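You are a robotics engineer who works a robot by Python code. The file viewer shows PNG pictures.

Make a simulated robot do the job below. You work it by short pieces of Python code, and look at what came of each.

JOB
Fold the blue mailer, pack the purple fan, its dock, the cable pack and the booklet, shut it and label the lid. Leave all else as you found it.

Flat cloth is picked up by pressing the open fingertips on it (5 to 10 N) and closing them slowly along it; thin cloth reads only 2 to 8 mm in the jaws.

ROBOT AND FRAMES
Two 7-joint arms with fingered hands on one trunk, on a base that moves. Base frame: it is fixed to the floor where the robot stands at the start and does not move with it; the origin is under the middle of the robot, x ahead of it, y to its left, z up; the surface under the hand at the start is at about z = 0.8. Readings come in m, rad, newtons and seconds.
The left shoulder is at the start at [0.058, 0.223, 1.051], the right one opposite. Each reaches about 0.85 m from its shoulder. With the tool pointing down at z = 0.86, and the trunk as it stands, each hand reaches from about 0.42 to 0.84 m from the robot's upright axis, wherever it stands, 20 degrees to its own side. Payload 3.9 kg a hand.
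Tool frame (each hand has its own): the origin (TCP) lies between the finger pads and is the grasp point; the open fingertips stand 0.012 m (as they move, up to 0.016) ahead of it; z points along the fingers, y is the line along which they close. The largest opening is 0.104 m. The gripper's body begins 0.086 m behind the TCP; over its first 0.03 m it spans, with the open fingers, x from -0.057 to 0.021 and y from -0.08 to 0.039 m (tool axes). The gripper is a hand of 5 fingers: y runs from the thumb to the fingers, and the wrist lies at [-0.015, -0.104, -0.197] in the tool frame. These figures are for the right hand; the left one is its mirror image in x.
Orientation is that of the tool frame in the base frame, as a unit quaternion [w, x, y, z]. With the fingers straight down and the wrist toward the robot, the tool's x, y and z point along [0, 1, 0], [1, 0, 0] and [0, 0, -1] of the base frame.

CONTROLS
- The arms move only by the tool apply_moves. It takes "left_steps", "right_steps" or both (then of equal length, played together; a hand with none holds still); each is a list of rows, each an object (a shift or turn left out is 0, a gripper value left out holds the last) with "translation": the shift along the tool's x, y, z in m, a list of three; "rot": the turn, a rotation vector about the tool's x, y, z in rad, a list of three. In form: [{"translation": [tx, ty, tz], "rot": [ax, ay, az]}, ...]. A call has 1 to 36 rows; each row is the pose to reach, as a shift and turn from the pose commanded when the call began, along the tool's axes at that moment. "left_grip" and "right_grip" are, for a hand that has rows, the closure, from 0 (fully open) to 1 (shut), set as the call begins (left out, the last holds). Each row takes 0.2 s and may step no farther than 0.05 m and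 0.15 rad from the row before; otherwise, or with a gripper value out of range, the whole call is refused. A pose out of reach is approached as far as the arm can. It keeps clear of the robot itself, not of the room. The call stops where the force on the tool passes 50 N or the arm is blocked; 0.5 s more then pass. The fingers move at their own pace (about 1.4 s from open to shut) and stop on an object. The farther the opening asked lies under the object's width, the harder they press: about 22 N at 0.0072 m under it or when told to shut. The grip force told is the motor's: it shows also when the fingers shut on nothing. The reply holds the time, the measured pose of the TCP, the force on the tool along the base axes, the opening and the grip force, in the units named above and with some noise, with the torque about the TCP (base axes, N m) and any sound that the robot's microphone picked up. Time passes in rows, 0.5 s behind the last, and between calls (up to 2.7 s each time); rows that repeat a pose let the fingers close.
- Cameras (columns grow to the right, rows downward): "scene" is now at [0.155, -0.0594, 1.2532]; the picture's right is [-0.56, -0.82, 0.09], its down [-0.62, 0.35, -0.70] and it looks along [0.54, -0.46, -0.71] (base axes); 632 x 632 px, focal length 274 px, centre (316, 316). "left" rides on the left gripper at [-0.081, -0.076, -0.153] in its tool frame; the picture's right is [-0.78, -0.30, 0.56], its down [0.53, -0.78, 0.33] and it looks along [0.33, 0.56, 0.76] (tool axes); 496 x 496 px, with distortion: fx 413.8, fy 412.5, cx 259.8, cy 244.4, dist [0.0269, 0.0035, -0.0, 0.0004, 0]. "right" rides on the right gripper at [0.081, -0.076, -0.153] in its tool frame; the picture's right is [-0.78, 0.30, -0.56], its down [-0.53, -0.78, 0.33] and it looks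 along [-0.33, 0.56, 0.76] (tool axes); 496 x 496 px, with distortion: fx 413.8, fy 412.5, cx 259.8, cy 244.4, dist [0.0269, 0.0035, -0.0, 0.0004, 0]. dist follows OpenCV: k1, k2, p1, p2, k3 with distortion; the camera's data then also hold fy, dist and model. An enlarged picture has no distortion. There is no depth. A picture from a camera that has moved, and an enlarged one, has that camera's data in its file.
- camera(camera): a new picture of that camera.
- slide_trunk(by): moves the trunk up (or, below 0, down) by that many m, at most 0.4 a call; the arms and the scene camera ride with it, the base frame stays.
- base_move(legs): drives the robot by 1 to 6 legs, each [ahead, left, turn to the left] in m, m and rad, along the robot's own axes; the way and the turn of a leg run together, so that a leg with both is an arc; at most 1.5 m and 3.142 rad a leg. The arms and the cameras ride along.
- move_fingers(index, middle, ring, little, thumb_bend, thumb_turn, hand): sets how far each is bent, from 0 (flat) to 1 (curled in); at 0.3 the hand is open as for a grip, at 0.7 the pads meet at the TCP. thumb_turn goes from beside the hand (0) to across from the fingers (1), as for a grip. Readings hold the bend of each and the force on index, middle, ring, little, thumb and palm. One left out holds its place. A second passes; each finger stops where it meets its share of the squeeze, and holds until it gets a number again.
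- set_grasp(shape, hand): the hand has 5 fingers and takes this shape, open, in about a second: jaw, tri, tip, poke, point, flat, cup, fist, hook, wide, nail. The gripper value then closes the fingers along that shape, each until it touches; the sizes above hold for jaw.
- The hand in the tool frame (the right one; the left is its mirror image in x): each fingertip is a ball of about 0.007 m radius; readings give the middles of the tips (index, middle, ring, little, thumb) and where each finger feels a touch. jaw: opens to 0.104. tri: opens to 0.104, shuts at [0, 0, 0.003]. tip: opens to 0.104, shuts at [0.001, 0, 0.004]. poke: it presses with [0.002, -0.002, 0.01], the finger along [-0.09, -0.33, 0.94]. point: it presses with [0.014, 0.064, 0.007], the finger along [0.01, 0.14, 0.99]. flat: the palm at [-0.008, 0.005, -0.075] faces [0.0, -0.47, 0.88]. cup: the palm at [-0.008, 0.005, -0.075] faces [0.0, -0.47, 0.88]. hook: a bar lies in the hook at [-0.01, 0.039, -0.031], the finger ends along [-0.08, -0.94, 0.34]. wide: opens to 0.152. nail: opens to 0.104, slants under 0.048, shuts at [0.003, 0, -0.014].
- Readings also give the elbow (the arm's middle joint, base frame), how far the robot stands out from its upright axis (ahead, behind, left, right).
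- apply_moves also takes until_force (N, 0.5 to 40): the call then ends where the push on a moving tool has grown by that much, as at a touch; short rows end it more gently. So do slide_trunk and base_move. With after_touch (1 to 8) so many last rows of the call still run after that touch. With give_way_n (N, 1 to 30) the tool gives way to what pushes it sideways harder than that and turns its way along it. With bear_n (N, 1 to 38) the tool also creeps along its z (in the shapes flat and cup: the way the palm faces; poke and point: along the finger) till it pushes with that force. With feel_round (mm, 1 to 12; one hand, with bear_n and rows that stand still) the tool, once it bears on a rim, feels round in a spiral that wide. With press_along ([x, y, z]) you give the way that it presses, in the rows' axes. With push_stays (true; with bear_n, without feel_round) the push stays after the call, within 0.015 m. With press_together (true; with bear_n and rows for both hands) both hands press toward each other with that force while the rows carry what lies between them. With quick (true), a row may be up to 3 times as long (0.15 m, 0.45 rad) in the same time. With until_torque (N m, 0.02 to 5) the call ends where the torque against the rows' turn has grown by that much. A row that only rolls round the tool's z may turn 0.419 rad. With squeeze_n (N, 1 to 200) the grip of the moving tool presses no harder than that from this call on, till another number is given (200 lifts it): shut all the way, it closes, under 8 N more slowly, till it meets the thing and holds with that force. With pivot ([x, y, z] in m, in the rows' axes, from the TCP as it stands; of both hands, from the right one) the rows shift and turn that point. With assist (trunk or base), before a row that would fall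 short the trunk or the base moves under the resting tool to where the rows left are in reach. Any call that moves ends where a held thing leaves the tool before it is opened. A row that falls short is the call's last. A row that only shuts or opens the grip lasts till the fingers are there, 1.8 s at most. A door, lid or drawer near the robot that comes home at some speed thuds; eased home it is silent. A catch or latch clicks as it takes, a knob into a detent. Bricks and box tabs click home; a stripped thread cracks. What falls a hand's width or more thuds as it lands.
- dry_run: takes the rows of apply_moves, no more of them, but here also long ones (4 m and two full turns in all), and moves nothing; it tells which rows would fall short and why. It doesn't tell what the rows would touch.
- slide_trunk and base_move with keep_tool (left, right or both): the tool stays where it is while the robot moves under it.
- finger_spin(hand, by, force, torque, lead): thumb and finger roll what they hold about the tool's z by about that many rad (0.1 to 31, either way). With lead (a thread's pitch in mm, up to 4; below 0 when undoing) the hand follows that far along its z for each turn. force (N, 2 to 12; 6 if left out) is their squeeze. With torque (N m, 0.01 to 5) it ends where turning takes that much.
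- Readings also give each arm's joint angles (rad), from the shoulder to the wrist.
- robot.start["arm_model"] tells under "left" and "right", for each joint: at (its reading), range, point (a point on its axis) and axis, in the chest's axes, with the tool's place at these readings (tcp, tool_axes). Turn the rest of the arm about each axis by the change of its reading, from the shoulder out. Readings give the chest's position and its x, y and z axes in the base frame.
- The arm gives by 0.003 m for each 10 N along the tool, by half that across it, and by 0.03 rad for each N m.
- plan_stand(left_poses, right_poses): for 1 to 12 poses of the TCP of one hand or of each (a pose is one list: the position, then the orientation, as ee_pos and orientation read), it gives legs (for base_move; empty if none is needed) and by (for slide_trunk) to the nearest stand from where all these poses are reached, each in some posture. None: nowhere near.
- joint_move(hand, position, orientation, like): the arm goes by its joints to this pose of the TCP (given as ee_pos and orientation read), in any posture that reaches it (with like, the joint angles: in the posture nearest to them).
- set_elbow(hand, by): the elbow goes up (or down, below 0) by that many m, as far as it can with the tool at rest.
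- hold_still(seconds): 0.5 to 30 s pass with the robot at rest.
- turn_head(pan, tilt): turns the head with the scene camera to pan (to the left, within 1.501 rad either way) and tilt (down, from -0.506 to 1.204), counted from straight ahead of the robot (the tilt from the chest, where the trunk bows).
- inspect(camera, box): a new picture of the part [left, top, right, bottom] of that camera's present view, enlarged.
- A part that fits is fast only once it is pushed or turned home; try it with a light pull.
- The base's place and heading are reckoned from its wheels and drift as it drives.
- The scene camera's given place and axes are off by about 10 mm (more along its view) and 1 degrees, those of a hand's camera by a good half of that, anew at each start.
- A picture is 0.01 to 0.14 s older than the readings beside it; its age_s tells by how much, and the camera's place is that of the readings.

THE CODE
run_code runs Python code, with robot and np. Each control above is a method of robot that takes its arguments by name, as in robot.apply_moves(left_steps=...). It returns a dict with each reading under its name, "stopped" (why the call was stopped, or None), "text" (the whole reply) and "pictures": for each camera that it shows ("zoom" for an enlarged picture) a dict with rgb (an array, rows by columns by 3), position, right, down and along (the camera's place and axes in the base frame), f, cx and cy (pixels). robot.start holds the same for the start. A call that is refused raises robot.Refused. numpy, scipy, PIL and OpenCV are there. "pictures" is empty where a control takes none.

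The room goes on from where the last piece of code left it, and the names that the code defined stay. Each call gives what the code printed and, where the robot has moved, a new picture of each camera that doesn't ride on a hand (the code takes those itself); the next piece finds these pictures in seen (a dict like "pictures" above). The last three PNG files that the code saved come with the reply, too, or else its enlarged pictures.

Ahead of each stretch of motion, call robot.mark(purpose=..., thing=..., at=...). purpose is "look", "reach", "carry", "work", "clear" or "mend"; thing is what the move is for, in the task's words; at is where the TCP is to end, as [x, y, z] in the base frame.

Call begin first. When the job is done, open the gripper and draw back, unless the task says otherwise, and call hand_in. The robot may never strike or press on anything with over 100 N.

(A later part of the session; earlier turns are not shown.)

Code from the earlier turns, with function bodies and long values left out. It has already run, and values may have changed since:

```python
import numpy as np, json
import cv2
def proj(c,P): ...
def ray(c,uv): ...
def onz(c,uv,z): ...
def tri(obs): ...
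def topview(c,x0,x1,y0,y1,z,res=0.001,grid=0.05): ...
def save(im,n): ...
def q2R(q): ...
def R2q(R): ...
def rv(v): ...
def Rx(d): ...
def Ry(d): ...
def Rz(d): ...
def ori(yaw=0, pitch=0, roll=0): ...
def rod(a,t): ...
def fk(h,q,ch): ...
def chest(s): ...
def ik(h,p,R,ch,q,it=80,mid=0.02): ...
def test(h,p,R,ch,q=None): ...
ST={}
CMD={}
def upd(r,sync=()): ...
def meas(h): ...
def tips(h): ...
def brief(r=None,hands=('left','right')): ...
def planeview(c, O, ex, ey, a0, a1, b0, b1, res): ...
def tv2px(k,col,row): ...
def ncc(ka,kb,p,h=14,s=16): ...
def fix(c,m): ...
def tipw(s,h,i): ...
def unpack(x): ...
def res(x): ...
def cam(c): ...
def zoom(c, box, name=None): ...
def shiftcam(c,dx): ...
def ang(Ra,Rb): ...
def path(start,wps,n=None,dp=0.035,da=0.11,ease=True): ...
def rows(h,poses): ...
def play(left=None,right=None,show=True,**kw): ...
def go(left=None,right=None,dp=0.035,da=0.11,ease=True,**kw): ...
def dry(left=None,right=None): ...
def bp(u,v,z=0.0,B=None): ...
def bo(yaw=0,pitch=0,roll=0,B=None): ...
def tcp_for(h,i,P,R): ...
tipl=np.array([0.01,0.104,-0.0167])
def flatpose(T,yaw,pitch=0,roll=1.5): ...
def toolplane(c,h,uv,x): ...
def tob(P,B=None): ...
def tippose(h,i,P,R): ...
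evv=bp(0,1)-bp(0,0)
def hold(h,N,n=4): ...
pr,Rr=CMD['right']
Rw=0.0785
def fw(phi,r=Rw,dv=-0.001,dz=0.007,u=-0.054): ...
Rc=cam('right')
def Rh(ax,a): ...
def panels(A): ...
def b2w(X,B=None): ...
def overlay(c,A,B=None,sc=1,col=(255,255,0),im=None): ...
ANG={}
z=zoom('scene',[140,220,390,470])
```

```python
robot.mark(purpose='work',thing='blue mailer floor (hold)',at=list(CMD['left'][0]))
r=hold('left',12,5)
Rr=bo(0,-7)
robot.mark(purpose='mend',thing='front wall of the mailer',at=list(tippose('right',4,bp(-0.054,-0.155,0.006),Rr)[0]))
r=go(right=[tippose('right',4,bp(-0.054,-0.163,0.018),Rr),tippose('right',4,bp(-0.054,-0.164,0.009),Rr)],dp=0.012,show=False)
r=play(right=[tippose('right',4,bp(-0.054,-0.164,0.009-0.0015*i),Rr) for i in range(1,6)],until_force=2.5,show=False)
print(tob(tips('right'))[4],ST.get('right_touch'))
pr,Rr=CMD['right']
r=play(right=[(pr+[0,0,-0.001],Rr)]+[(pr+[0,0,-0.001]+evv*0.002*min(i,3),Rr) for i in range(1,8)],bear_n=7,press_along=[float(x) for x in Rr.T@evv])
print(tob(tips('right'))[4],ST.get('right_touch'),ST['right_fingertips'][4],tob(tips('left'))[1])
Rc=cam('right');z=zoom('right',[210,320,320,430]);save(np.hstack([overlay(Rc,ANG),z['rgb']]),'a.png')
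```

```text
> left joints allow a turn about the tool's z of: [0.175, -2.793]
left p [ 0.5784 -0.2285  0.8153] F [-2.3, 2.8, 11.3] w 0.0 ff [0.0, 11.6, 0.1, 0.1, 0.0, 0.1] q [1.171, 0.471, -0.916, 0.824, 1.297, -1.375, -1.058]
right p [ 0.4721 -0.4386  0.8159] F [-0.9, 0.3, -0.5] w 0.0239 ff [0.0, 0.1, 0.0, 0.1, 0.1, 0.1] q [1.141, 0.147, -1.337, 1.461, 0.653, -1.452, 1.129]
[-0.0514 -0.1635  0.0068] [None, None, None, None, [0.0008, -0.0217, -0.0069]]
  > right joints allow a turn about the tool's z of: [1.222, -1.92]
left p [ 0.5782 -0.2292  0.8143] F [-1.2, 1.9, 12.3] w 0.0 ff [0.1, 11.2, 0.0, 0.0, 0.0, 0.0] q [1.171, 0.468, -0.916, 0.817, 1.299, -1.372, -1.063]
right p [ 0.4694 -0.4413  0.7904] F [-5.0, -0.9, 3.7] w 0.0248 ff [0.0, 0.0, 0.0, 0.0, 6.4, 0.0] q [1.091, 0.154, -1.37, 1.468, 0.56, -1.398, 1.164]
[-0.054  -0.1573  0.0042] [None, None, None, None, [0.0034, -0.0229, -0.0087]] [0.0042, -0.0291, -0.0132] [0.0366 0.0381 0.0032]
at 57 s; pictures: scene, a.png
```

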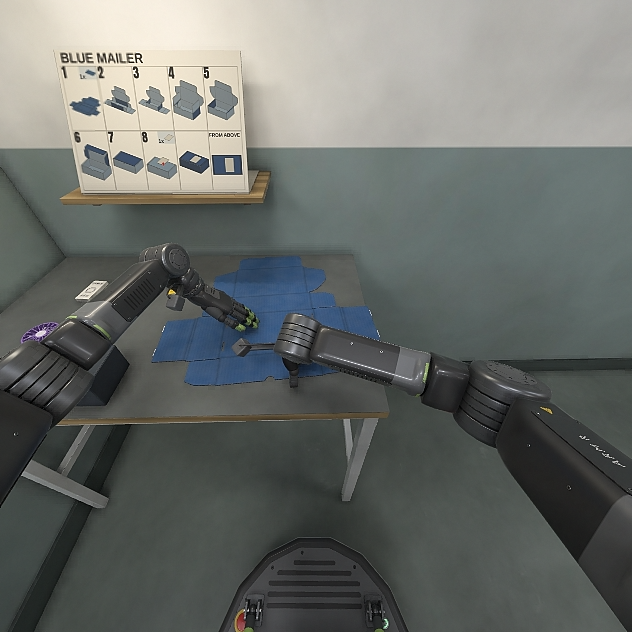

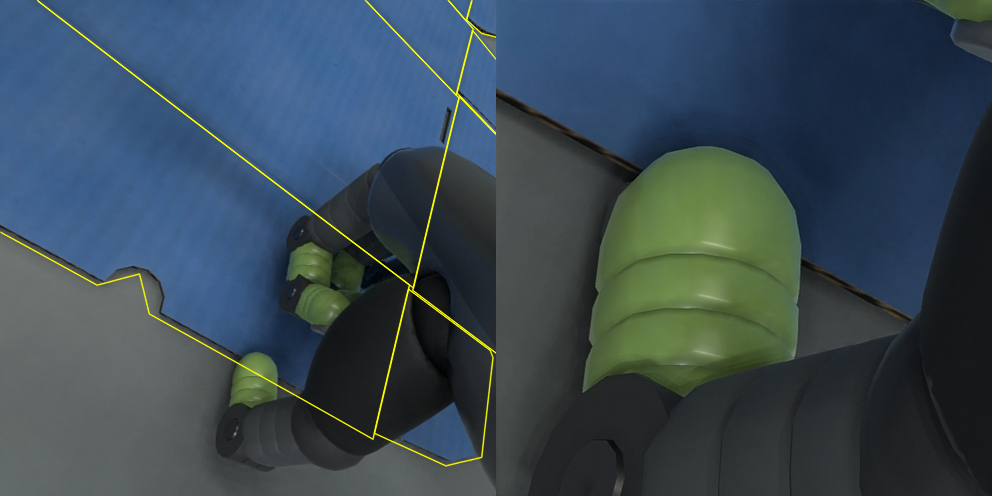

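```python
pr,Rr=CMD['right']
robot.mark(purpose='work',thing='front wall of the mailer',at=list(pr+[0,0,0.014]))
r=play(right=[(pr+[0,0,dz]+evv*(0.076-np.sqrt(0.076**2-dz**2)),Rr) for dz in (0.001,0.002,0.003,0.0045,0.006,0.008,0.011,0.014)],bear_n=7,press_along=[float(x) for x in Rr.T@evv])
print(tob(tips('right'))[4],ST.get('right_touch'),ST['right_fingertips'][4],tob(tips('left'))[1])
Rc=cam('right');z=zoom('right',[210,320,320,430]);save(np.hstack([overlay(Rc,ANG),z['rgb']]),'a.png')
z=zoom('scene',[170,300,370,420]);save(overlay(z,ANG),'b.png')
```

```text
> right joints allow a turn about the tool's z of: [1.396, -1.92]
left p [ 0.5798 -0.2298  0.8156] F [-0.5, 1.8, 11.9] w 0.0 ff [0.1, 11.6, 0.0, 0.0, 0.0, 0.1] q [1.171, 0.469, -0.915, 0.817, 1.3, -1.37, -1.065]
right p [ 0.4758 -0.4402  0.8031] F [0.1, 0.9, 0.0] w 0.0235 ff [0.0, 0.0, 0.1, 0.0, 0.0, 0.0] q [1.11, 0.15, -1.353, 1.47, 0.576, -1.419, 1.152]
[-0.0537 -0.1496  0.0178] [None, None, None, None, [0.0034, -0.0229, -0.0087]] [0.0041, -0.028, -0.0142] [0.0353 0.0387 0.0042]
at 59 s; pictures: scene, a.png, b.png
```

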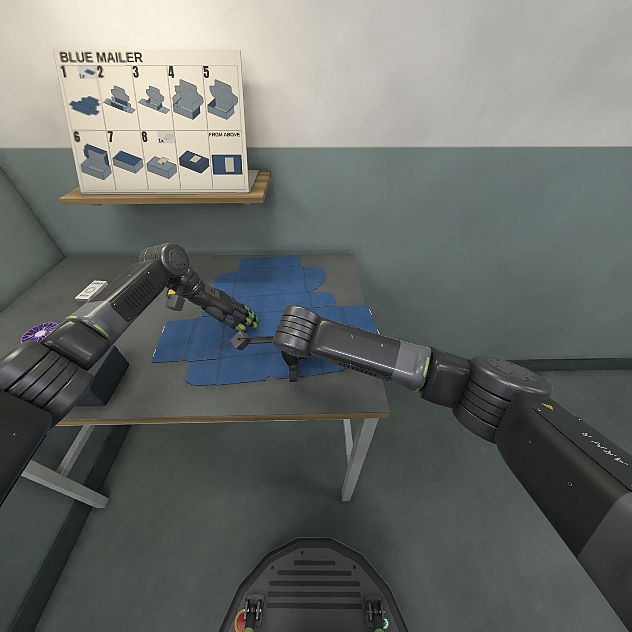

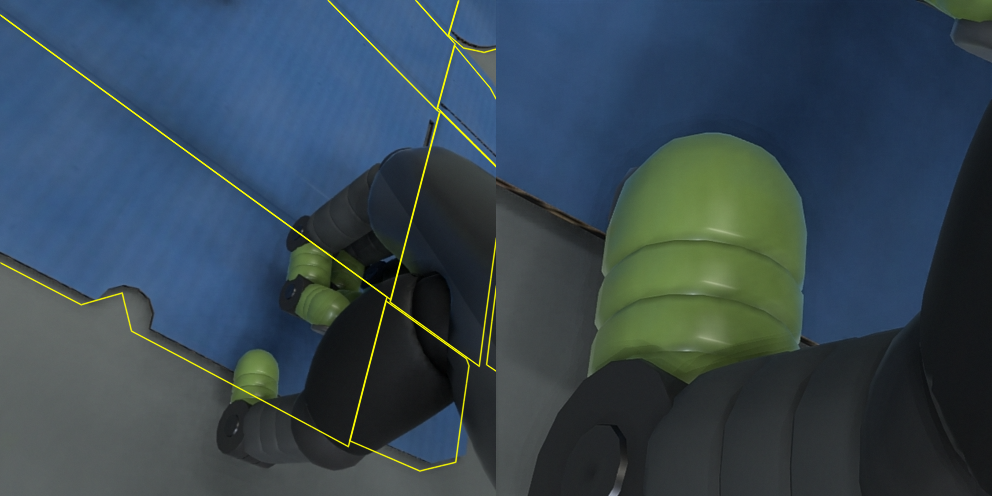

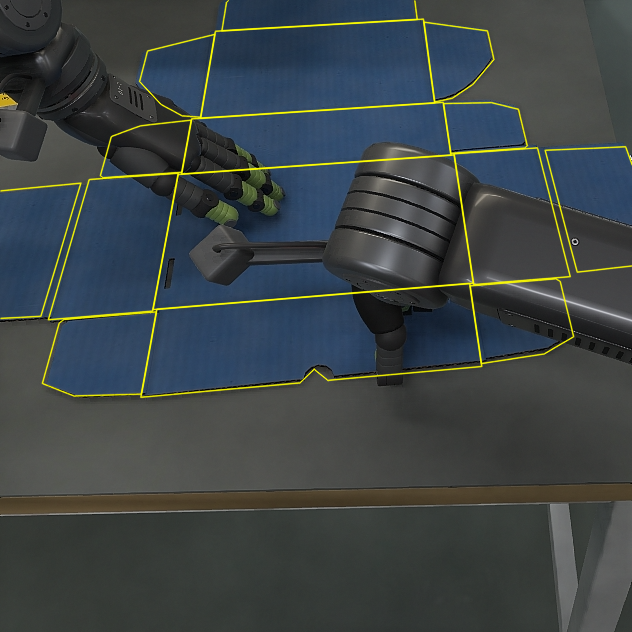

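```python
BOX={'c':np.array([0.5927,-0.368]),'th':6.75}
tipr=tipl*[-1,1,1]
def fp(h,T,yaw,pitch=0,roll=0):
    R=ori(yaw,pitch,roll);return (np.array(T)-R@(tipl if h=='left' else tipr),R)
TL=bp(0.209,0.093,0);TR=bp(-0.245,0.089,0)
robot.mark(purpose='mend',thing='blue mailer',at=list(fp('right',TR,5,-18)[0]))
pl,Rl=CMD['left'];pr,Rr=CMD['right']
r=go(left=[(pl+[0,0.01,0.03],Rl),fp('left',TL+[-0.005,-0.03,0.04],-42,-20),fp('left',TL+[0,0,0.02],-30,-20)],
     right=[(pr+[0.01,-0.01,0.03],Rr),fp('right',TR+[0,0,0.055],5,-18)],show=False)
r=upd(robot.set_grasp(shape='flat',hand='right'))
r=go(right=[fp('right',TR+[0,0,0.02],5,-18)],dp=0.02)
print(tob(tips('left')),tob(tips('right')))
z=zoom('scene',[150,230,410,420]);save(overlay(z,ANG,sc=1.5),'a.png')
```

```text
> right joints allow a turn about the tool's z of: [0.873, -0.698]
left p [ 0.5665 -0.108   0.8418] F [0.3, 0.8, 1.4] w 0.0 ff [0.0, 0.1, 0.0, 0.0, 0.0, 0.0] q [1.18, 0.649, -0.874, 0.864, 1.138, -1.391, -0.466]
right p [ 0.605  -0.6005  0.837 ] F [-0.1, 0.0, -0.2] w 0.0961 ff [0.1, 0.0, 0.0, 0.0, 0.0, 0.0] q [1.274, 0.236, -1.15, 0.904, 0.941, -1.318, 0.518]
[[0.192  0.0769 0.0257]
 [0.2069 0.096  0.0173]
 [0.2271 0.1033 0.026 ]
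 [0.2558 0.1021 0.0437]
 [0.1873 0.0351 0.0618]] [[-0.2234  0.0841  0.0281]
 [-0.2458  0.0914  0.021 ]
 [-0.2673  0.085   0.027 ]
 [-0.2904  0.0659  0.0454]
 [-0.1933  0.0537  0.0621]]
at 63 s; pictures: scene, a.png
```

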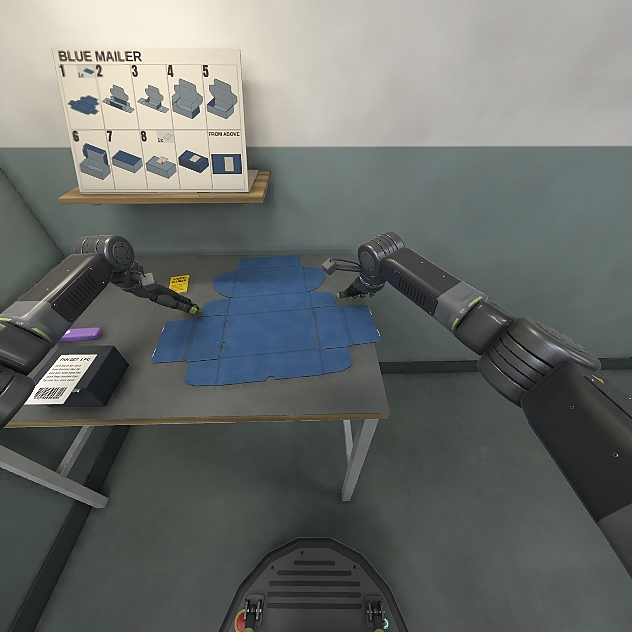

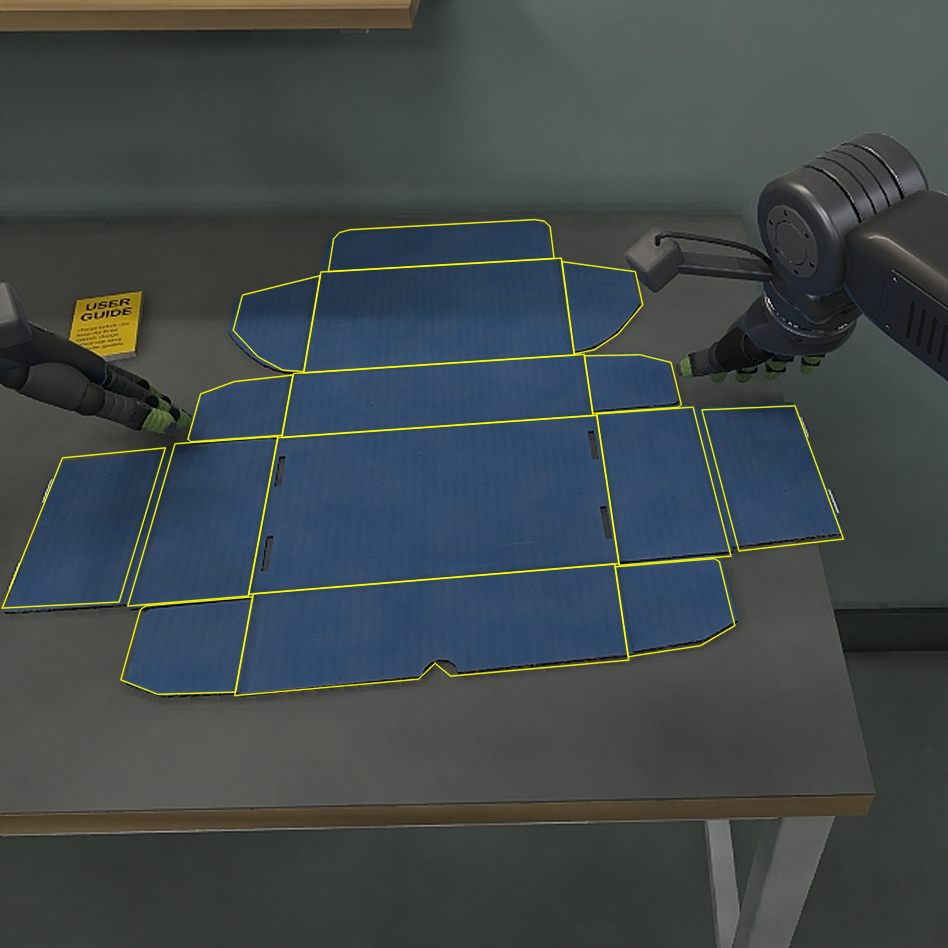

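```python
BOX={'c':np.array([0.5927,-0.368]),'th':7.2}
B1={'c':np.array([0.452,-0.524]),'th':3.0}
def Bmix(s): return {'c':BOX['c']*(1-s)+B1['c']*s,'th':BOX['th']*(1-s)+B1['th']*s}
robot.mark(purpose='carry',thing='blue mailer',at=list(fp('right',bp(-0.245,0.077,0,B1),5,-18)[0]))
zl,zr=0.0025,-0.0012
r=play(left=[fp('left',TL+[0,0.001,z],-30,-20) for z in (0.012,0.006,zl,zl)],right=[fp('right',TR+[0,0,z],5,-18) for z in (0.009,0.003,zr,zr)])
print(tob(tips('left'))[1],tob(tips('right'))[1])
def dragposes(ss):
    return dict(left=[fp('left',bp(0.2005,0.0795,zl,Bmix(s)),-30,-20) for s in ss],right=[fp('right',bp(-0.245,0.0755,zr,Bmix(s)),5,-18) for s in ss])
r=play(**dragposes([-0.02,0.0,0.04,0.09,0.15,0.21,0.27,0.33]))
print(tob(tips('left'),Bmix(0.33))[1],tob(tips('right'),Bmix(0.33))[1])
z=zoom('scene',[150,230,450,450]);save(overlay(z,ANG,Bmix(0.33),sc=1.5),'a.png')
```

```text
> left joints allow a turn about the tool's z of: [0.349, -1.92]
  > right joints allow a turn about the tool's z of: [0.873, -0.698]
left p [ 0.5653 -0.1064  0.8245] F [-0.3, 0.3, 1.5] w 0.0 ff [0.0, 2.2, 0.0, 0.1, 0.1, 0.1] q [1.155, 0.641, -0.869, 0.841, 1.136, -1.354, -0.485]
right p [ 0.6056 -0.5999  0.8196] F [-0.8, -0.5, 3.0] w 0.0961 ff [0.1, 2.5, 0.0, 0.1, 0.1, 0.0] q [1.244, 0.223, -1.154, 0.876, 0.922, -1.271, 0.515]
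[0.2067 0.0973 0.0013] [-0.2471  0.0919  0.0055]
  > left joints allow a turn about the tool's z of: [1.047, -2.443]
  > right joints allow a turn about the tool's z of: [1.571, -1.396]
left p [ 0.5134 -0.1683  0.8246] F [1.5, 3.7, 5.8] w 0.0 ff [0.0, 5.9, 0.1, 0.0, 0.0, 0.0] q [1.011, 0.771, -0.895, 1.321, 1.115, -1.379, -0.138]
right p [ 0.5427 -0.6558  0.8172] F [0.1, -0.4, 0.7] w 0.0961 ff [0.1, 0.3, 0.1, 0.1, 0.0, 0.0] q [1.145, 0.511, -1.154, 1.323, 0.935, -1.353, 0.646]
[0.2013 0.0845 0.0023] [-0.2471  0.0823  0.0037]
at 66 s; pictures: scene, a.png
```

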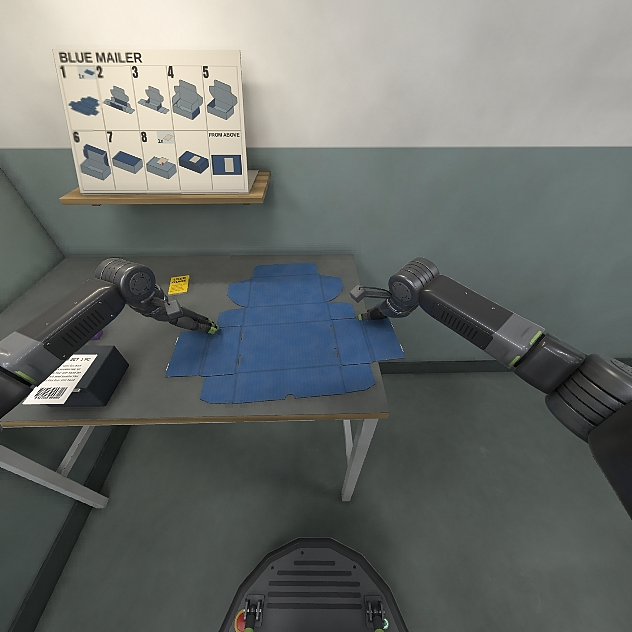

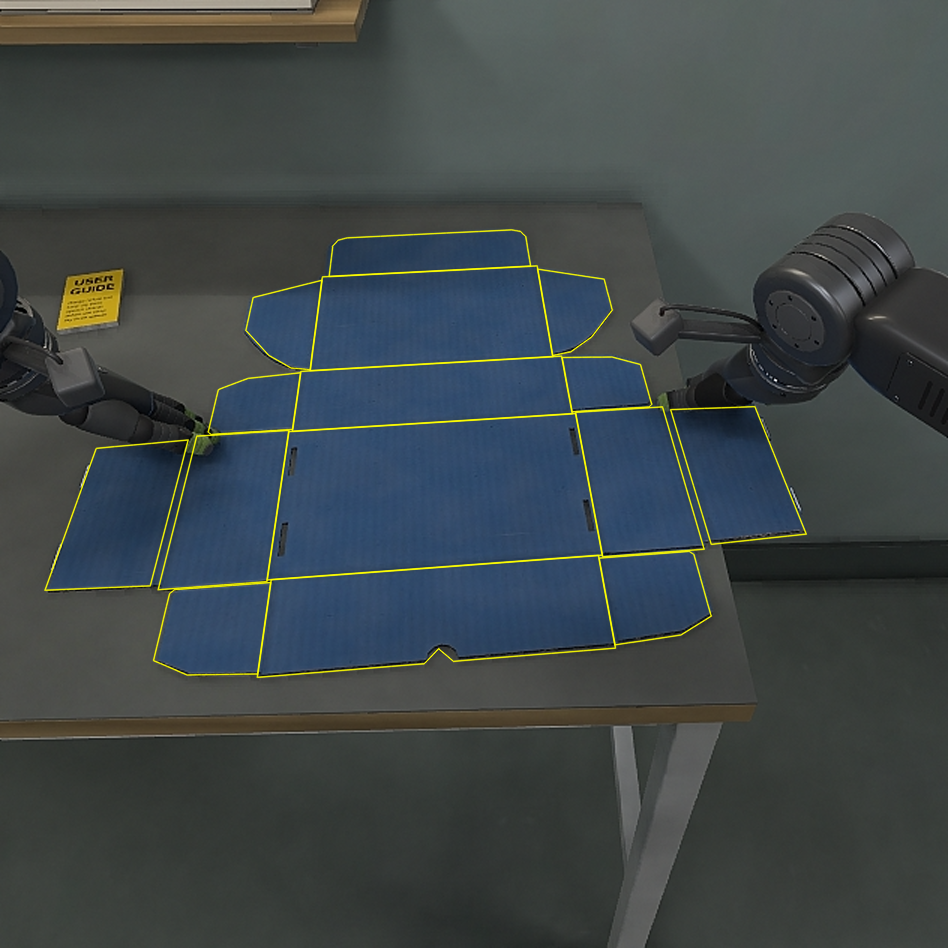

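```python
zr=-0.0035
r=play(**dragposes([0.37,0.44,0.52,0.60,0.68,0.76,0.84,0.91,0.97,1.0]))
print(tob(tips('left'),B1)[1],tob(tips('right'),B1)[1])
z=zoom('scene',[190,250,490,500]);save(overlay(z,ANG,B1,sc=1.5),'a.png')
```

```text
> left joints allow a turn about the tool's z of: [2.269, -2.967]
  > right joints allow a turn about the tool's z of: [2.793, -2.269]
left p [ 0.4282 -0.2775  0.8221] F [2.3, 5.2, 5.6] w 0.0 ff [0.1, 6.2, 0.1, 0.1, 0.0, 0.0] q [0.902, 0.784, -0.953, 1.789, 0.993, -1.461, 0.297]
right p [ 0.4363 -0.7648  0.8155] F [-0.2, 0.1, 0.1] w 0.0961 ff [0.0, 0.2, 0.0, 0.0, 0.1, 0.0] q [0.974, 0.97, -1.107, 1.796, 1.005, -1.297, 0.689]
[0.2026 0.0872 0.0005] [-0.2456  0.0784 -0.0021]
at 69 s; pictures: scene, a.png
```

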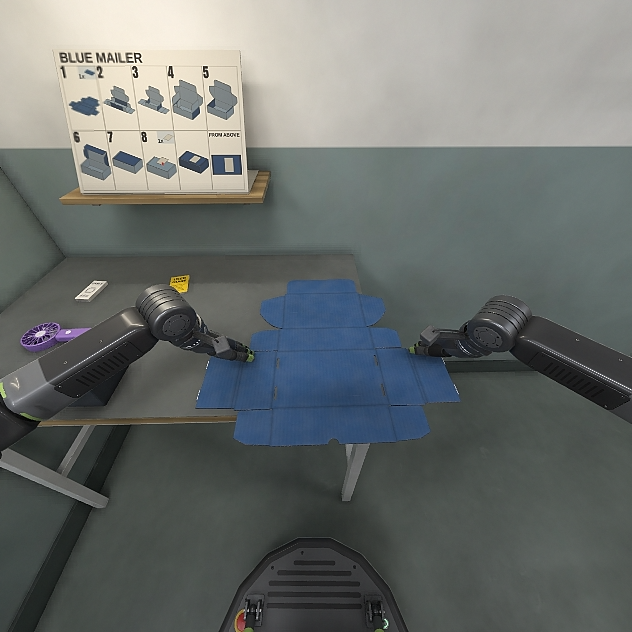

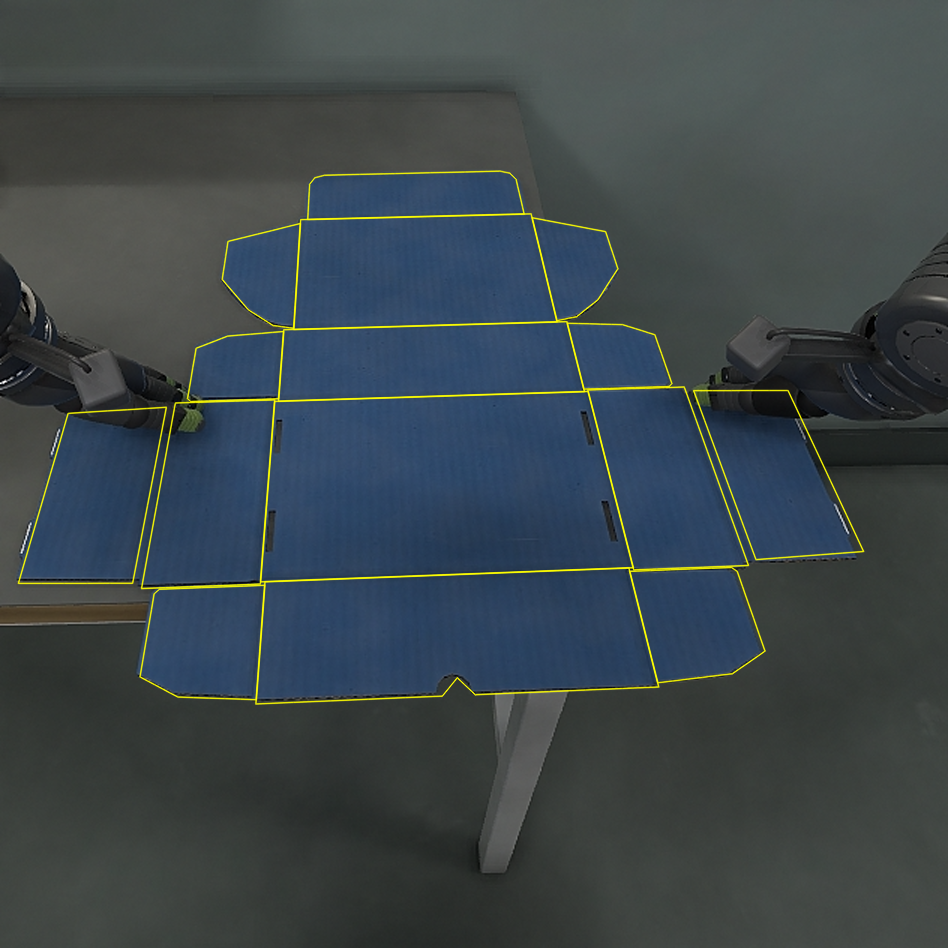

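```python
BOX={'c':np.array([0.4535,-0.521]),'th':2.5}
pl,Rl=CMD['left'];pr,Rr=CMD['right'];evv=bp(0,1)-bp(0,0);euu=bp(1,0)-bp(0,0)
Th=bp(0.06,-0.002,0)
robot.mark(purpose='reach',thing='back wall and lid of the mailer',at=list(bp(-0.15,0.27,0.05)))
r=go(left=[(pl+[0.004,0.004,0.02],Rl),fp('left',Th+[0.02,0.04,0.03],-55,-7),fp('left',Th+[0,0,0.008],-68,0)],
     right=[(pr+[0.02,0,0.025],Rr),(bp(-0.16,0.255,0.05),bo(0,5))],show=False)
r=upd(robot.set_grasp(shape='hook',hand='right'));print(ST['right_fingertips'],ST['right_bend'])
robot.mark(purpose='work',thing='blue mailer floor (hold)',at=list(CMD['left'][0]))
r=play(left=[fp('left',Th+[0,0,0.008-0.003*i],-68,0) for i in range(1,8)],until_force=8)
print(tob(tips('left')),tob(tips('right')))
z=zoom('scene',[300,200,450,350],'a.png');Rc=cam('right');save(overlay(Rc,ANG,sc=1.5),'b.png')
```

```text
[[0.0079, 0.0342, -0.0163], [-0.0105, 0.0395, -0.0088], [-0.0279, 0.036, -0.0126], [-0.0471, 0.0268, -0.0285], [0.0491, 0.049, -0.0427]] [0.58, 0.5, 0.52, 0.62, 0.75, 0.13]
STOPPED: stopped in row 4 (left hand): the force on the tool changed by as much as was asked; the commanded pose now lies on the row's line, as far along as the tool got
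  > left joints allow a turn about the tool's z of: [2.967, -1.92]
  > stopped in row 4 (left hand): the force on the tool changed by as much as was asked; the commanded pose now lies on the row's line, as far along as the tool got
left p [ 0.4035 -0.37    0.7878] F [0.7, 0.3, 5.4] w 0.0 ff [0.0, 5.3, 0.1, 0.0, 0.1, 0.0] q [0.717, 0.778, -0.937, 1.838, 1.22, -1.012, -0.417]
right p [ 0.7144 -0.6702  0.8516] F [0.0, -0.5, -0.1] w 0.0396 ff [0.0, 0.0, 0.1, 0.1, 0.1, 0.0] q [1.272, 0.253, -1.077, 0.684, 0.784, -0.853, 0.414]
[[ 0.0582 -0.0226  0.0134]
 [ 0.0588 -0.0004  0.0046]
 [ 0.0727  0.0192  0.0119]
 [ 0.1026  0.0321  0.0204]
 [ 0.0883 -0.0634  0.0334]] [[-0.1525  0.2867  0.0681]
 [-0.1699  0.29    0.0634]
 [-0.1888  0.2836  0.0665]
 [-0.2082  0.2715  0.081 ]
 [-0.1113  0.2972  0.0952]]
at 74 s; pictures: scene, a.png, b.png
```

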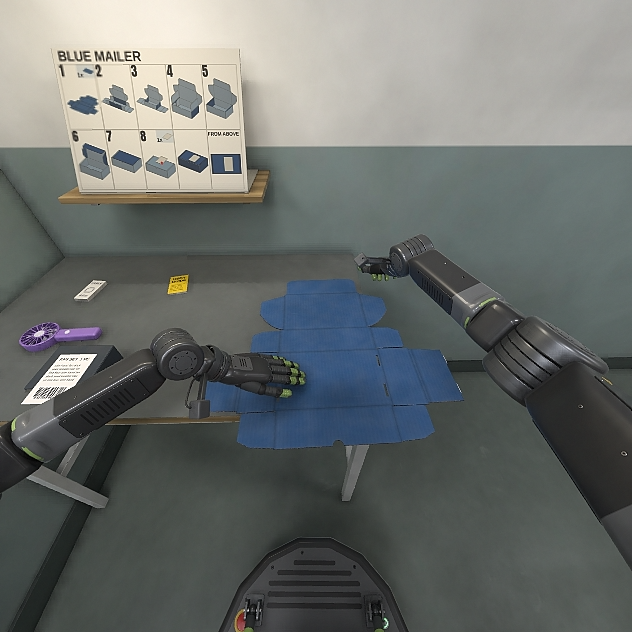

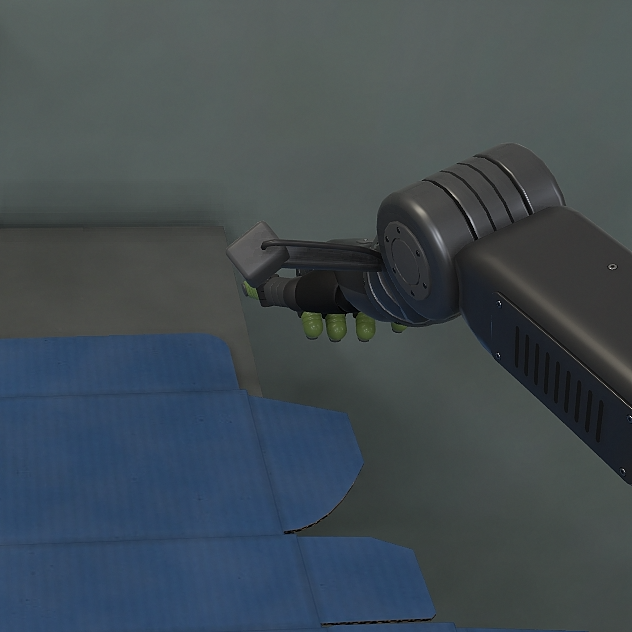

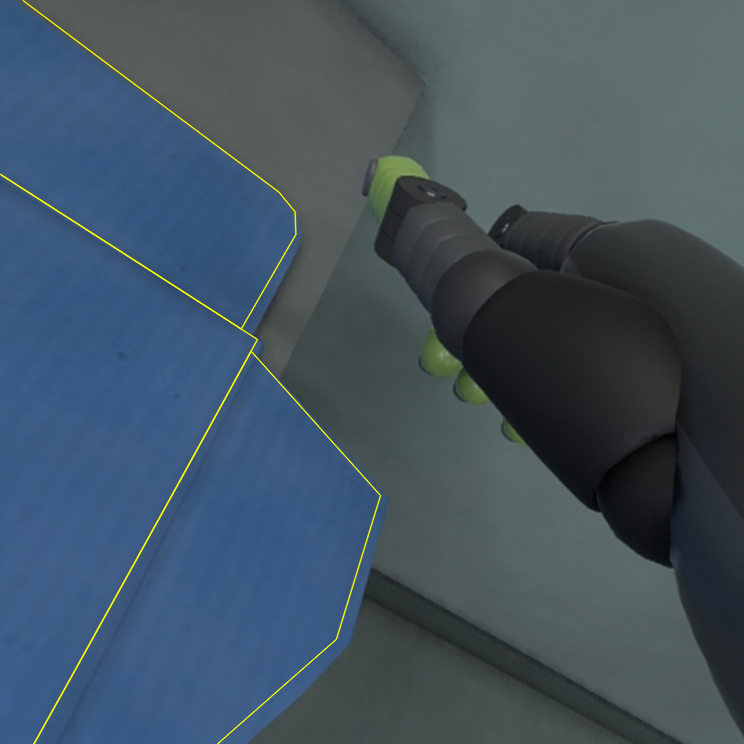

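```python
r=hold('left',9,3)
robot.mark(purpose='reach',thing='back wall and lid of the mailer',at=list(CMD['right'][0]))
r=upd(robot.move_fingers(thumb_bend=1.0,thumb_turn=1.0,hand='right'));print(ST['right_fingertips'],ST['right_bend'])
Rc=cam('right');z=zoom('scene',[330,220,430,320]);save(np.hstack([Rc['rgb'],cv2.resize(z['rgb'],(496,496))]),'b.png')
print(ST['right_fingertips'])
```

```text
> left joints allow a turn about the tool's z of: [2.967, -2.269]
left p [ 0.404  -0.3688  0.7843] F [-1.5, 1.4, 6.8] w 0.0 ff [0.1, 6.9, 0.1, 0.0, 0.0, 0.1] q [0.714, 0.778, -0.937, 1.831, 1.223, -1.007, -0.426]
right p [ 0.7139 -0.6693  0.8515] F [-0.1, -0.4, -0.4] w 0.0396 ff [0.1, 0.1, 0.1, 0.1, 0.0, 0.0] q [1.272, 0.253, -1.077, 0.681, 0.785, -0.853, 0.412]
[[0.0079, 0.0342, -0.0163], [-0.0095, 0.037, -0.0115], [-0.0284, 0.0308, -0.0152], [-0.0476, 0.0199, -0.0309], [0.0365, 0.0391, -0.0452]] [0.59, 0.52, 0.58, 0.67, 1.0, 0.18]
[[0.0079, 0.0342, -0.0163], [-0.0095, 0.037, -0.0115], [-0.0284, 0.0308, -0.0152], [-0.0476, 0.0199, -0.0309], [0.0365, 0.0391, -0.0452]]
at 76 s; pictures: scene, b.png
```

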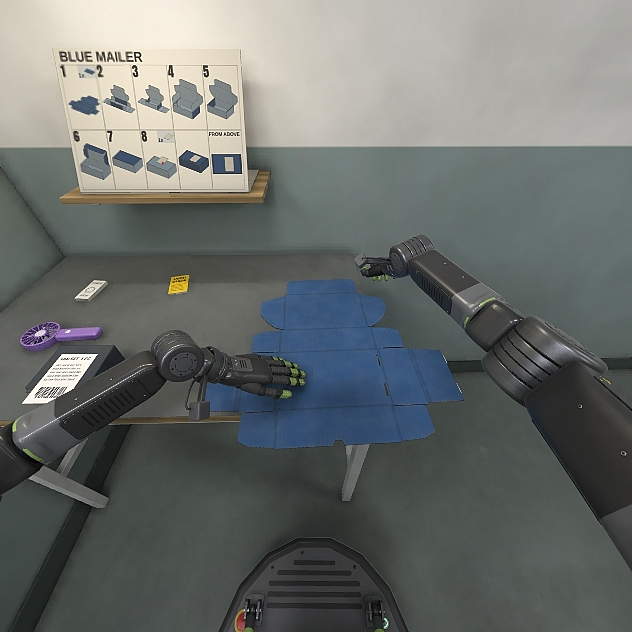

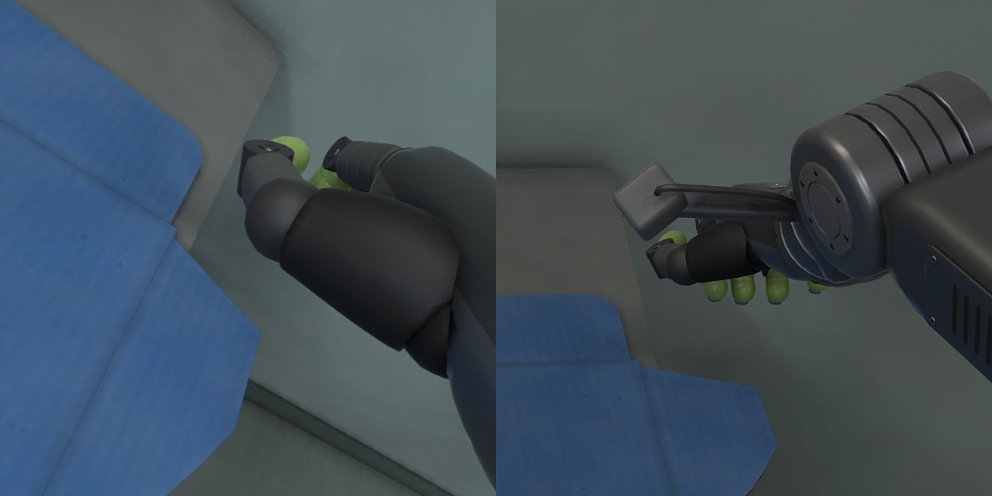

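```python
r=robot.camera(camera='right');print(r['text'],r.keys())
r=upd(robot.hold_still(seconds=0.5));print(ST['right_fingertips'],ST['right_bend'],ST['right_finger forces'],ST['right_shape']);brief()
save(cam('right')['rgb'],'b.png')
```

```text
taken dict_keys(['stopped', 'text', 'taken', 'pictures'])
[[0.0079, 0.0342, -0.0163], [-0.0095, 0.037, -0.0115], [-0.0284, 0.0308, -0.0152], [-0.0476, 0.0199, -0.0309], [0.0365, 0.0399, -0.0446]] [0.59, 0.52, 0.58, 0.67, 1.0, 0.18] [0.1, 0.0, 0.1, 0.0, 0.0, 0.0] fingers
left p [ 0.4026 -0.3711  0.7845] F [-2.3, 3.0, 8.1] w 0.0 ff [0.1, 7.9, 0.0, 0.0, 0.0, 0.0] q [0.709, 0.778, -0.937, 1.827, 1.227, -0.998, -0.435]
right p [ 0.7139 -0.6693  0.8518] F [-0.6, 0.2, 0.7] w 0.0252 ff [0.1, 0.0, 0.1, 0.0, 0.0, 0.0] q [1.272, 0.251, -1.077, 0.679, 0.785, -0.853, 0.41]
at 77 s; pictures: scene, b.png
```

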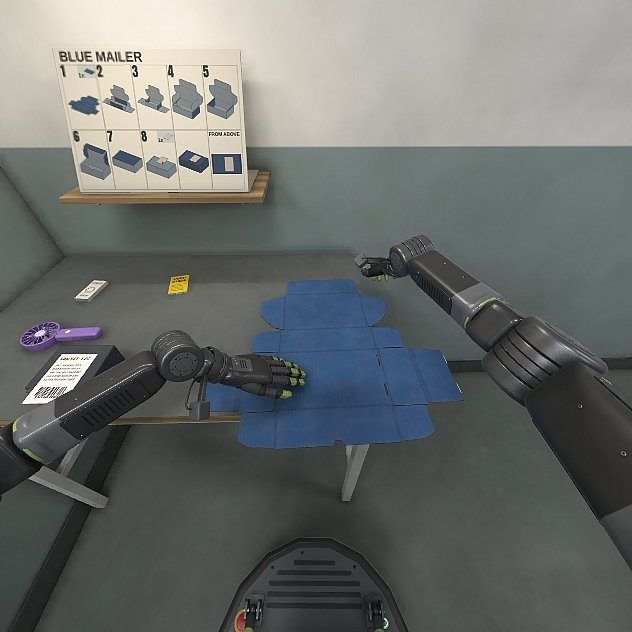

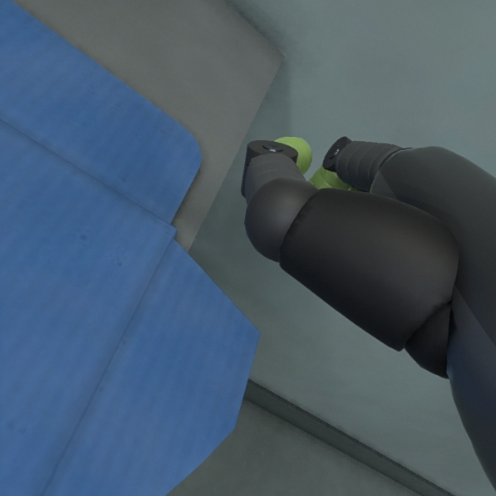

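```python
r=upd(robot.move_fingers(thumb_bend=0.05,thumb_turn=1.0,hand='right'));print(ST['right_fingertips'],ST['right_bend'])
Rc=cam('right');z=zoom('scene',[330,220,430,320]);save(np.hstack([Rc['rgb'],cv2.resize(z['rgb'],(496,496))]),'b.png')
print(tob(tips('right')))
dry(right=[tippose('right',0,bp(-0.15,0.305,0.03),bo(0,0)),tippose('right',0,bp(-0.15,0.305,-0.012),bo(0,0)),tippose('right',0,bp(-0.15,0.2,0.15),bo(0,0)),tippose('right',0,bp(-0.15,0.07,0.2),bo(0,0)),tippose('right',0,bp(-0.15,-0.05,0.15),bo(0,0))])
```

```text
[[0.0079, 0.0342, -0.0163], [-0.0095, 0.037, -0.0115], [-0.0284, 0.0308, -0.0152], [-0.0476, 0.0199, -0.0309], [0.0855, -0.0529, -0.0356]] [0.59, 0.52, 0.58, 0.67, 0.19, 0.31]
[[-0.1516  0.2862  0.0681]
 [-0.169   0.2895  0.0635]
 [-0.1879  0.2831  0.0665]
 [-0.2072  0.2709  0.0812]
 [-0.0745  0.1974  0.0799]]
right hand would fall short: row 1, 2 (row 1: the arm is stretched; short by 0.013 m and 0.035 rad; another posture of the arm reaches the last pose; with assist the robot looks for a place from which the rows are in reach)
right fingertips at the last pose, as now bent (base frame): [[0.41, -0.675, 0.95], [0.414, -0.693, 0.945], [0.408, -0.711, 0.949], [0.399, -0.73, 0.965], [0.319, -0.601, 0.971]]
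at 78 s; pictures: scene, b.png
```

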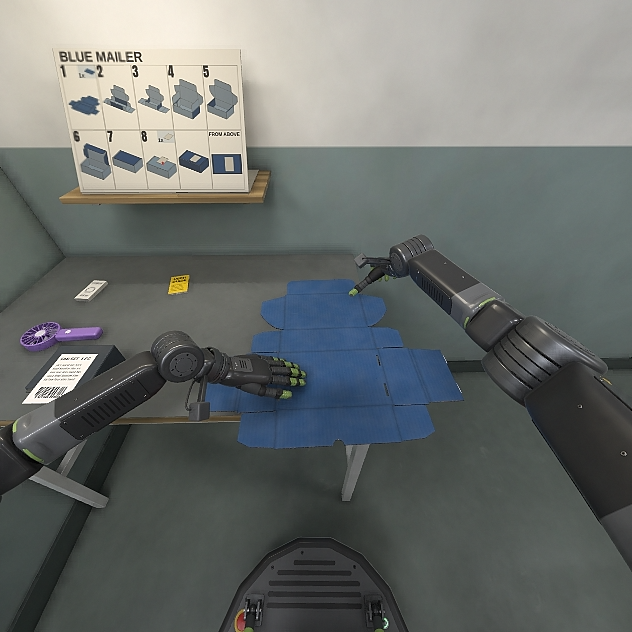

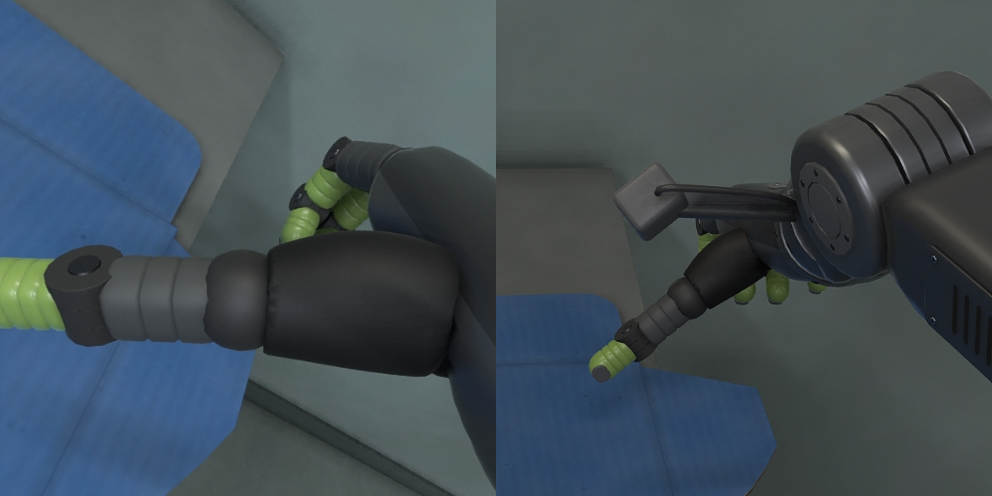

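```python
r=upd(robot.hold_still(seconds=0.5));print(ST['right_fingertips'],ST['right_bend'],ST['right_finger forces'],ST['right_shape'])
```

```text
[[0.0079, 0.0342, -0.0163], [-0.0095, 0.037, -0.0115], [-0.0284, 0.0308, -0.0152], [-0.0476, 0.0199, -0.0309], [0.0712, -0.0722, -0.0298]] [0.59, 0.52, 0.58, 0.67, 0.0, 0.5] [0.0, 0.1, 0.0, 0.0, 0.0, 0.1] fingers
at 79 s; pictures: scene
```

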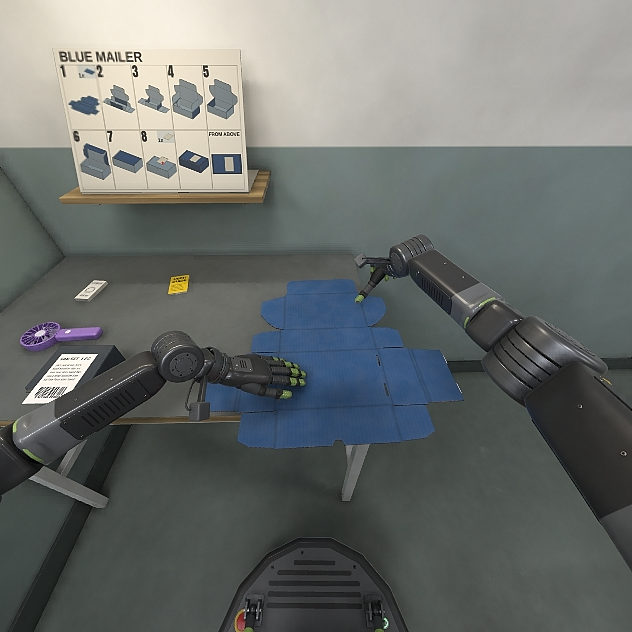

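```python
robot.mark(purpose='reach',thing='back wall and lid of the mailer',at=list(tippose('right',0,bp(-0.15,0.305,0.0),bo(0,3))[0]))
r=upd(robot.slide_trunk(by=-0.06,keep_tool='both'),('right',));brief();print(ST['right_fingertips'],ST['right_bend'],ST['chest position'])
print(CMD['left'][0],meas('left')[0])
dry(right=[tippose('right',0,bp(-0.15,0.305,0.03),bo(0,3)),tippose('right',0,bp(-0.15,0.305,-0.012),bo(0,3)),tippose('right',0,bp(-0.15,0.275,-0.012),bo(0,0)),tippose('right',0,bp(-0.15,0.2,0.15),bo(0,0)),tippose('right',0,bp(-0.15,0.07,0.2),bo(0,0)),tippose('right',0,bp(-0.15,-0.05,0.15),bo(0,0))])
print(tob(tips('right')))
```

```text
left p [ 0.4031 -0.3702  0.784 ] F [-1.2, 2.1, 8.7] w 0.0 ff [0.0, 8.4, 0.1, 0.1, 0.0, 0.0] q [0.822, 0.831, -0.871, 1.993, 1.255, -1.115, -0.307]
right p [ 0.7138 -0.6698  0.852 ] F [-0.6, -0.1, -0.4] w 0.0963 ff [0.0, 0.0, 0.1, 0.0, 0.0, 0.1] q [1.374, 0.358, -1.059, 0.937, 0.773, -1.038, 0.499]
[[0.0079, 0.0342, -0.0163], [-0.0095, 0.037, -0.0115], [-0.0284, 0.0308, -0.0152], [-0.0476, 0.0199, -0.0309], [0.0022, -0.077, -0.0059]] [0.59, 0.52, 0.58, 0.67, 0.0, 0.98] [-0.0222, -0.4931, 1.0985]
[ 0.404  -0.3688  0.7843] [ 0.4031 -0.3702  0.784 ]
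every row is in reach
right fingertips at the last pose, as now bent (base frame): [[0.411, -0.673, 0.951], [0.415, -0.691, 0.946], [0.41, -0.709, 0.95], [0.401, -0.728, 0.966], [0.3, -0.684, 0.942]]
[[-0.152   0.2862  0.0685]
 [-0.1694  0.2895  0.0639]
 [-0.1883  0.283   0.0669]
 [-0.2076  0.2709  0.0816]
 [-0.1582  0.1763  0.0483]]
at 80 s; pictures: scene
```

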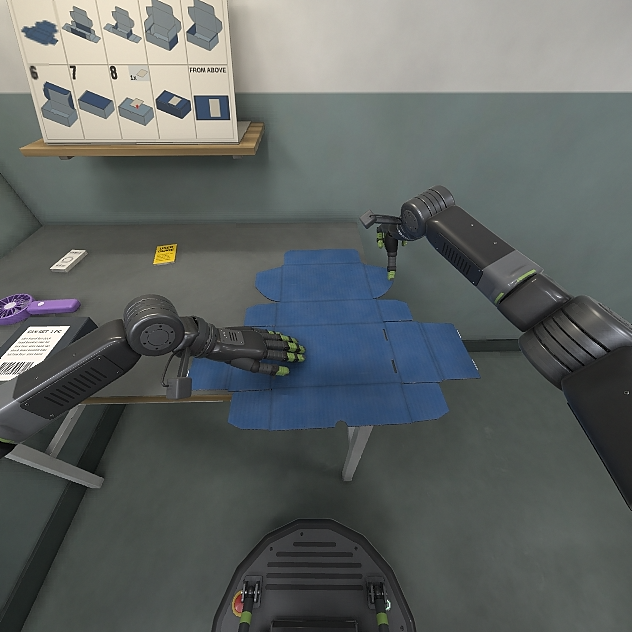

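```python
def arcB(phi,r,u=-0.15,off=0.009):
    a=np.radians(phi);return bp(u,0.0765+r*np.cos(a)+off*np.sin(a),r*np.sin(a)-off*np.cos(a))
R_=bo(0,0)
robot.mark(purpose='reach',thing='back wall and lid of the mailer',at=list(tippose('right',0,bp(-0.15,0.27,-0.016),R_)[0]))
r=go(right=[tippose('right',0,bp(-0.198,0.276,0.025),bo(0,1)),tippose('right',0,bp(-0.20,0.272,-0.012),R_),tippose('right',0,bp(-0.175,0.271,-0.018),R_),tippose('right',0,bp(-0.152,0.271,-0.016),R_)],dp=0.016)
Ra=cam('right');za=zoom('scene',[320,190,450,320])
robot.mark(purpose='work',thing='back wall and lid of the mailer',at=list(tippose('right',0,arcB(60,0.186),R_)[0]))
r=play(right=[tippose('right',0,arcB(a,0.194-0.008*a/60),R_) for a in (1,5,10,16,23,30,37,44,50,56,60)])
print(ST.get('right_touch'))
Rb=cam('right');save(np.hstack([Ra['rgb'],cv2.resize(za['rgb'],(496,496)),Rb['rgb']]),'b.png')
z=zoom('scene',[170,130,490,450]);save(overlay(z,{'back':55,'lid':8},sc=1.5),'a.png')
```

```text
> right joints allow a turn about the tool's z of: [0.873, -0.698]
left p [ 0.4037 -0.3709  0.7842] F [-0.2, 1.4, 9.0] w 0.0 ff [0.0, 9.4, 0.0, 0.0, 0.0, 0.0] q [0.82, 0.833, -0.871, 1.993, 1.255, -1.11, -0.307]
right p [ 0.6978 -0.6749  0.7679] F [2.6, -4.4, 0.6] w 0.097 ff [3.4, 0.0, 0.1, 0.1, 3.5, 0.1] q [1.271, 0.316, -1.051, 0.838, 0.759, -0.984, 0.459]
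STOPPED: stopped in row 7 (right hand): the held thing left the tool; the commanded pose is now the measured one
  > right joints allow a turn about the tool's z of: [1.047, -0.873]
  > stopped in row 7 (right hand): the held thing left the tool; the commanded pose is now the measured one
left p [ 0.4037 -0.3702  0.7846] F [-1.4, 2.7, 10.8] w 0.0 ff [0.0, 10.9, 0.1, 0.1, 0.0, 0.0] q [0.822, 0.834, -0.867, 1.997, 1.258, -1.11, -0.307]
right p [ 0.6839 -0.6679  0.8439] F [2.6, -1.9, -0.3] w 0.0914 ff [2.7, 0.0, 0.0, 0.0, 0.0, 0.1] q [1.354, 0.389, -1.045, 1.038, 0.787, -1.175, 0.536]
[[0.0125, 0.0487, -0.0341], None, None, None, None]
at 85 s; pictures: scene, b.png, a.png
```

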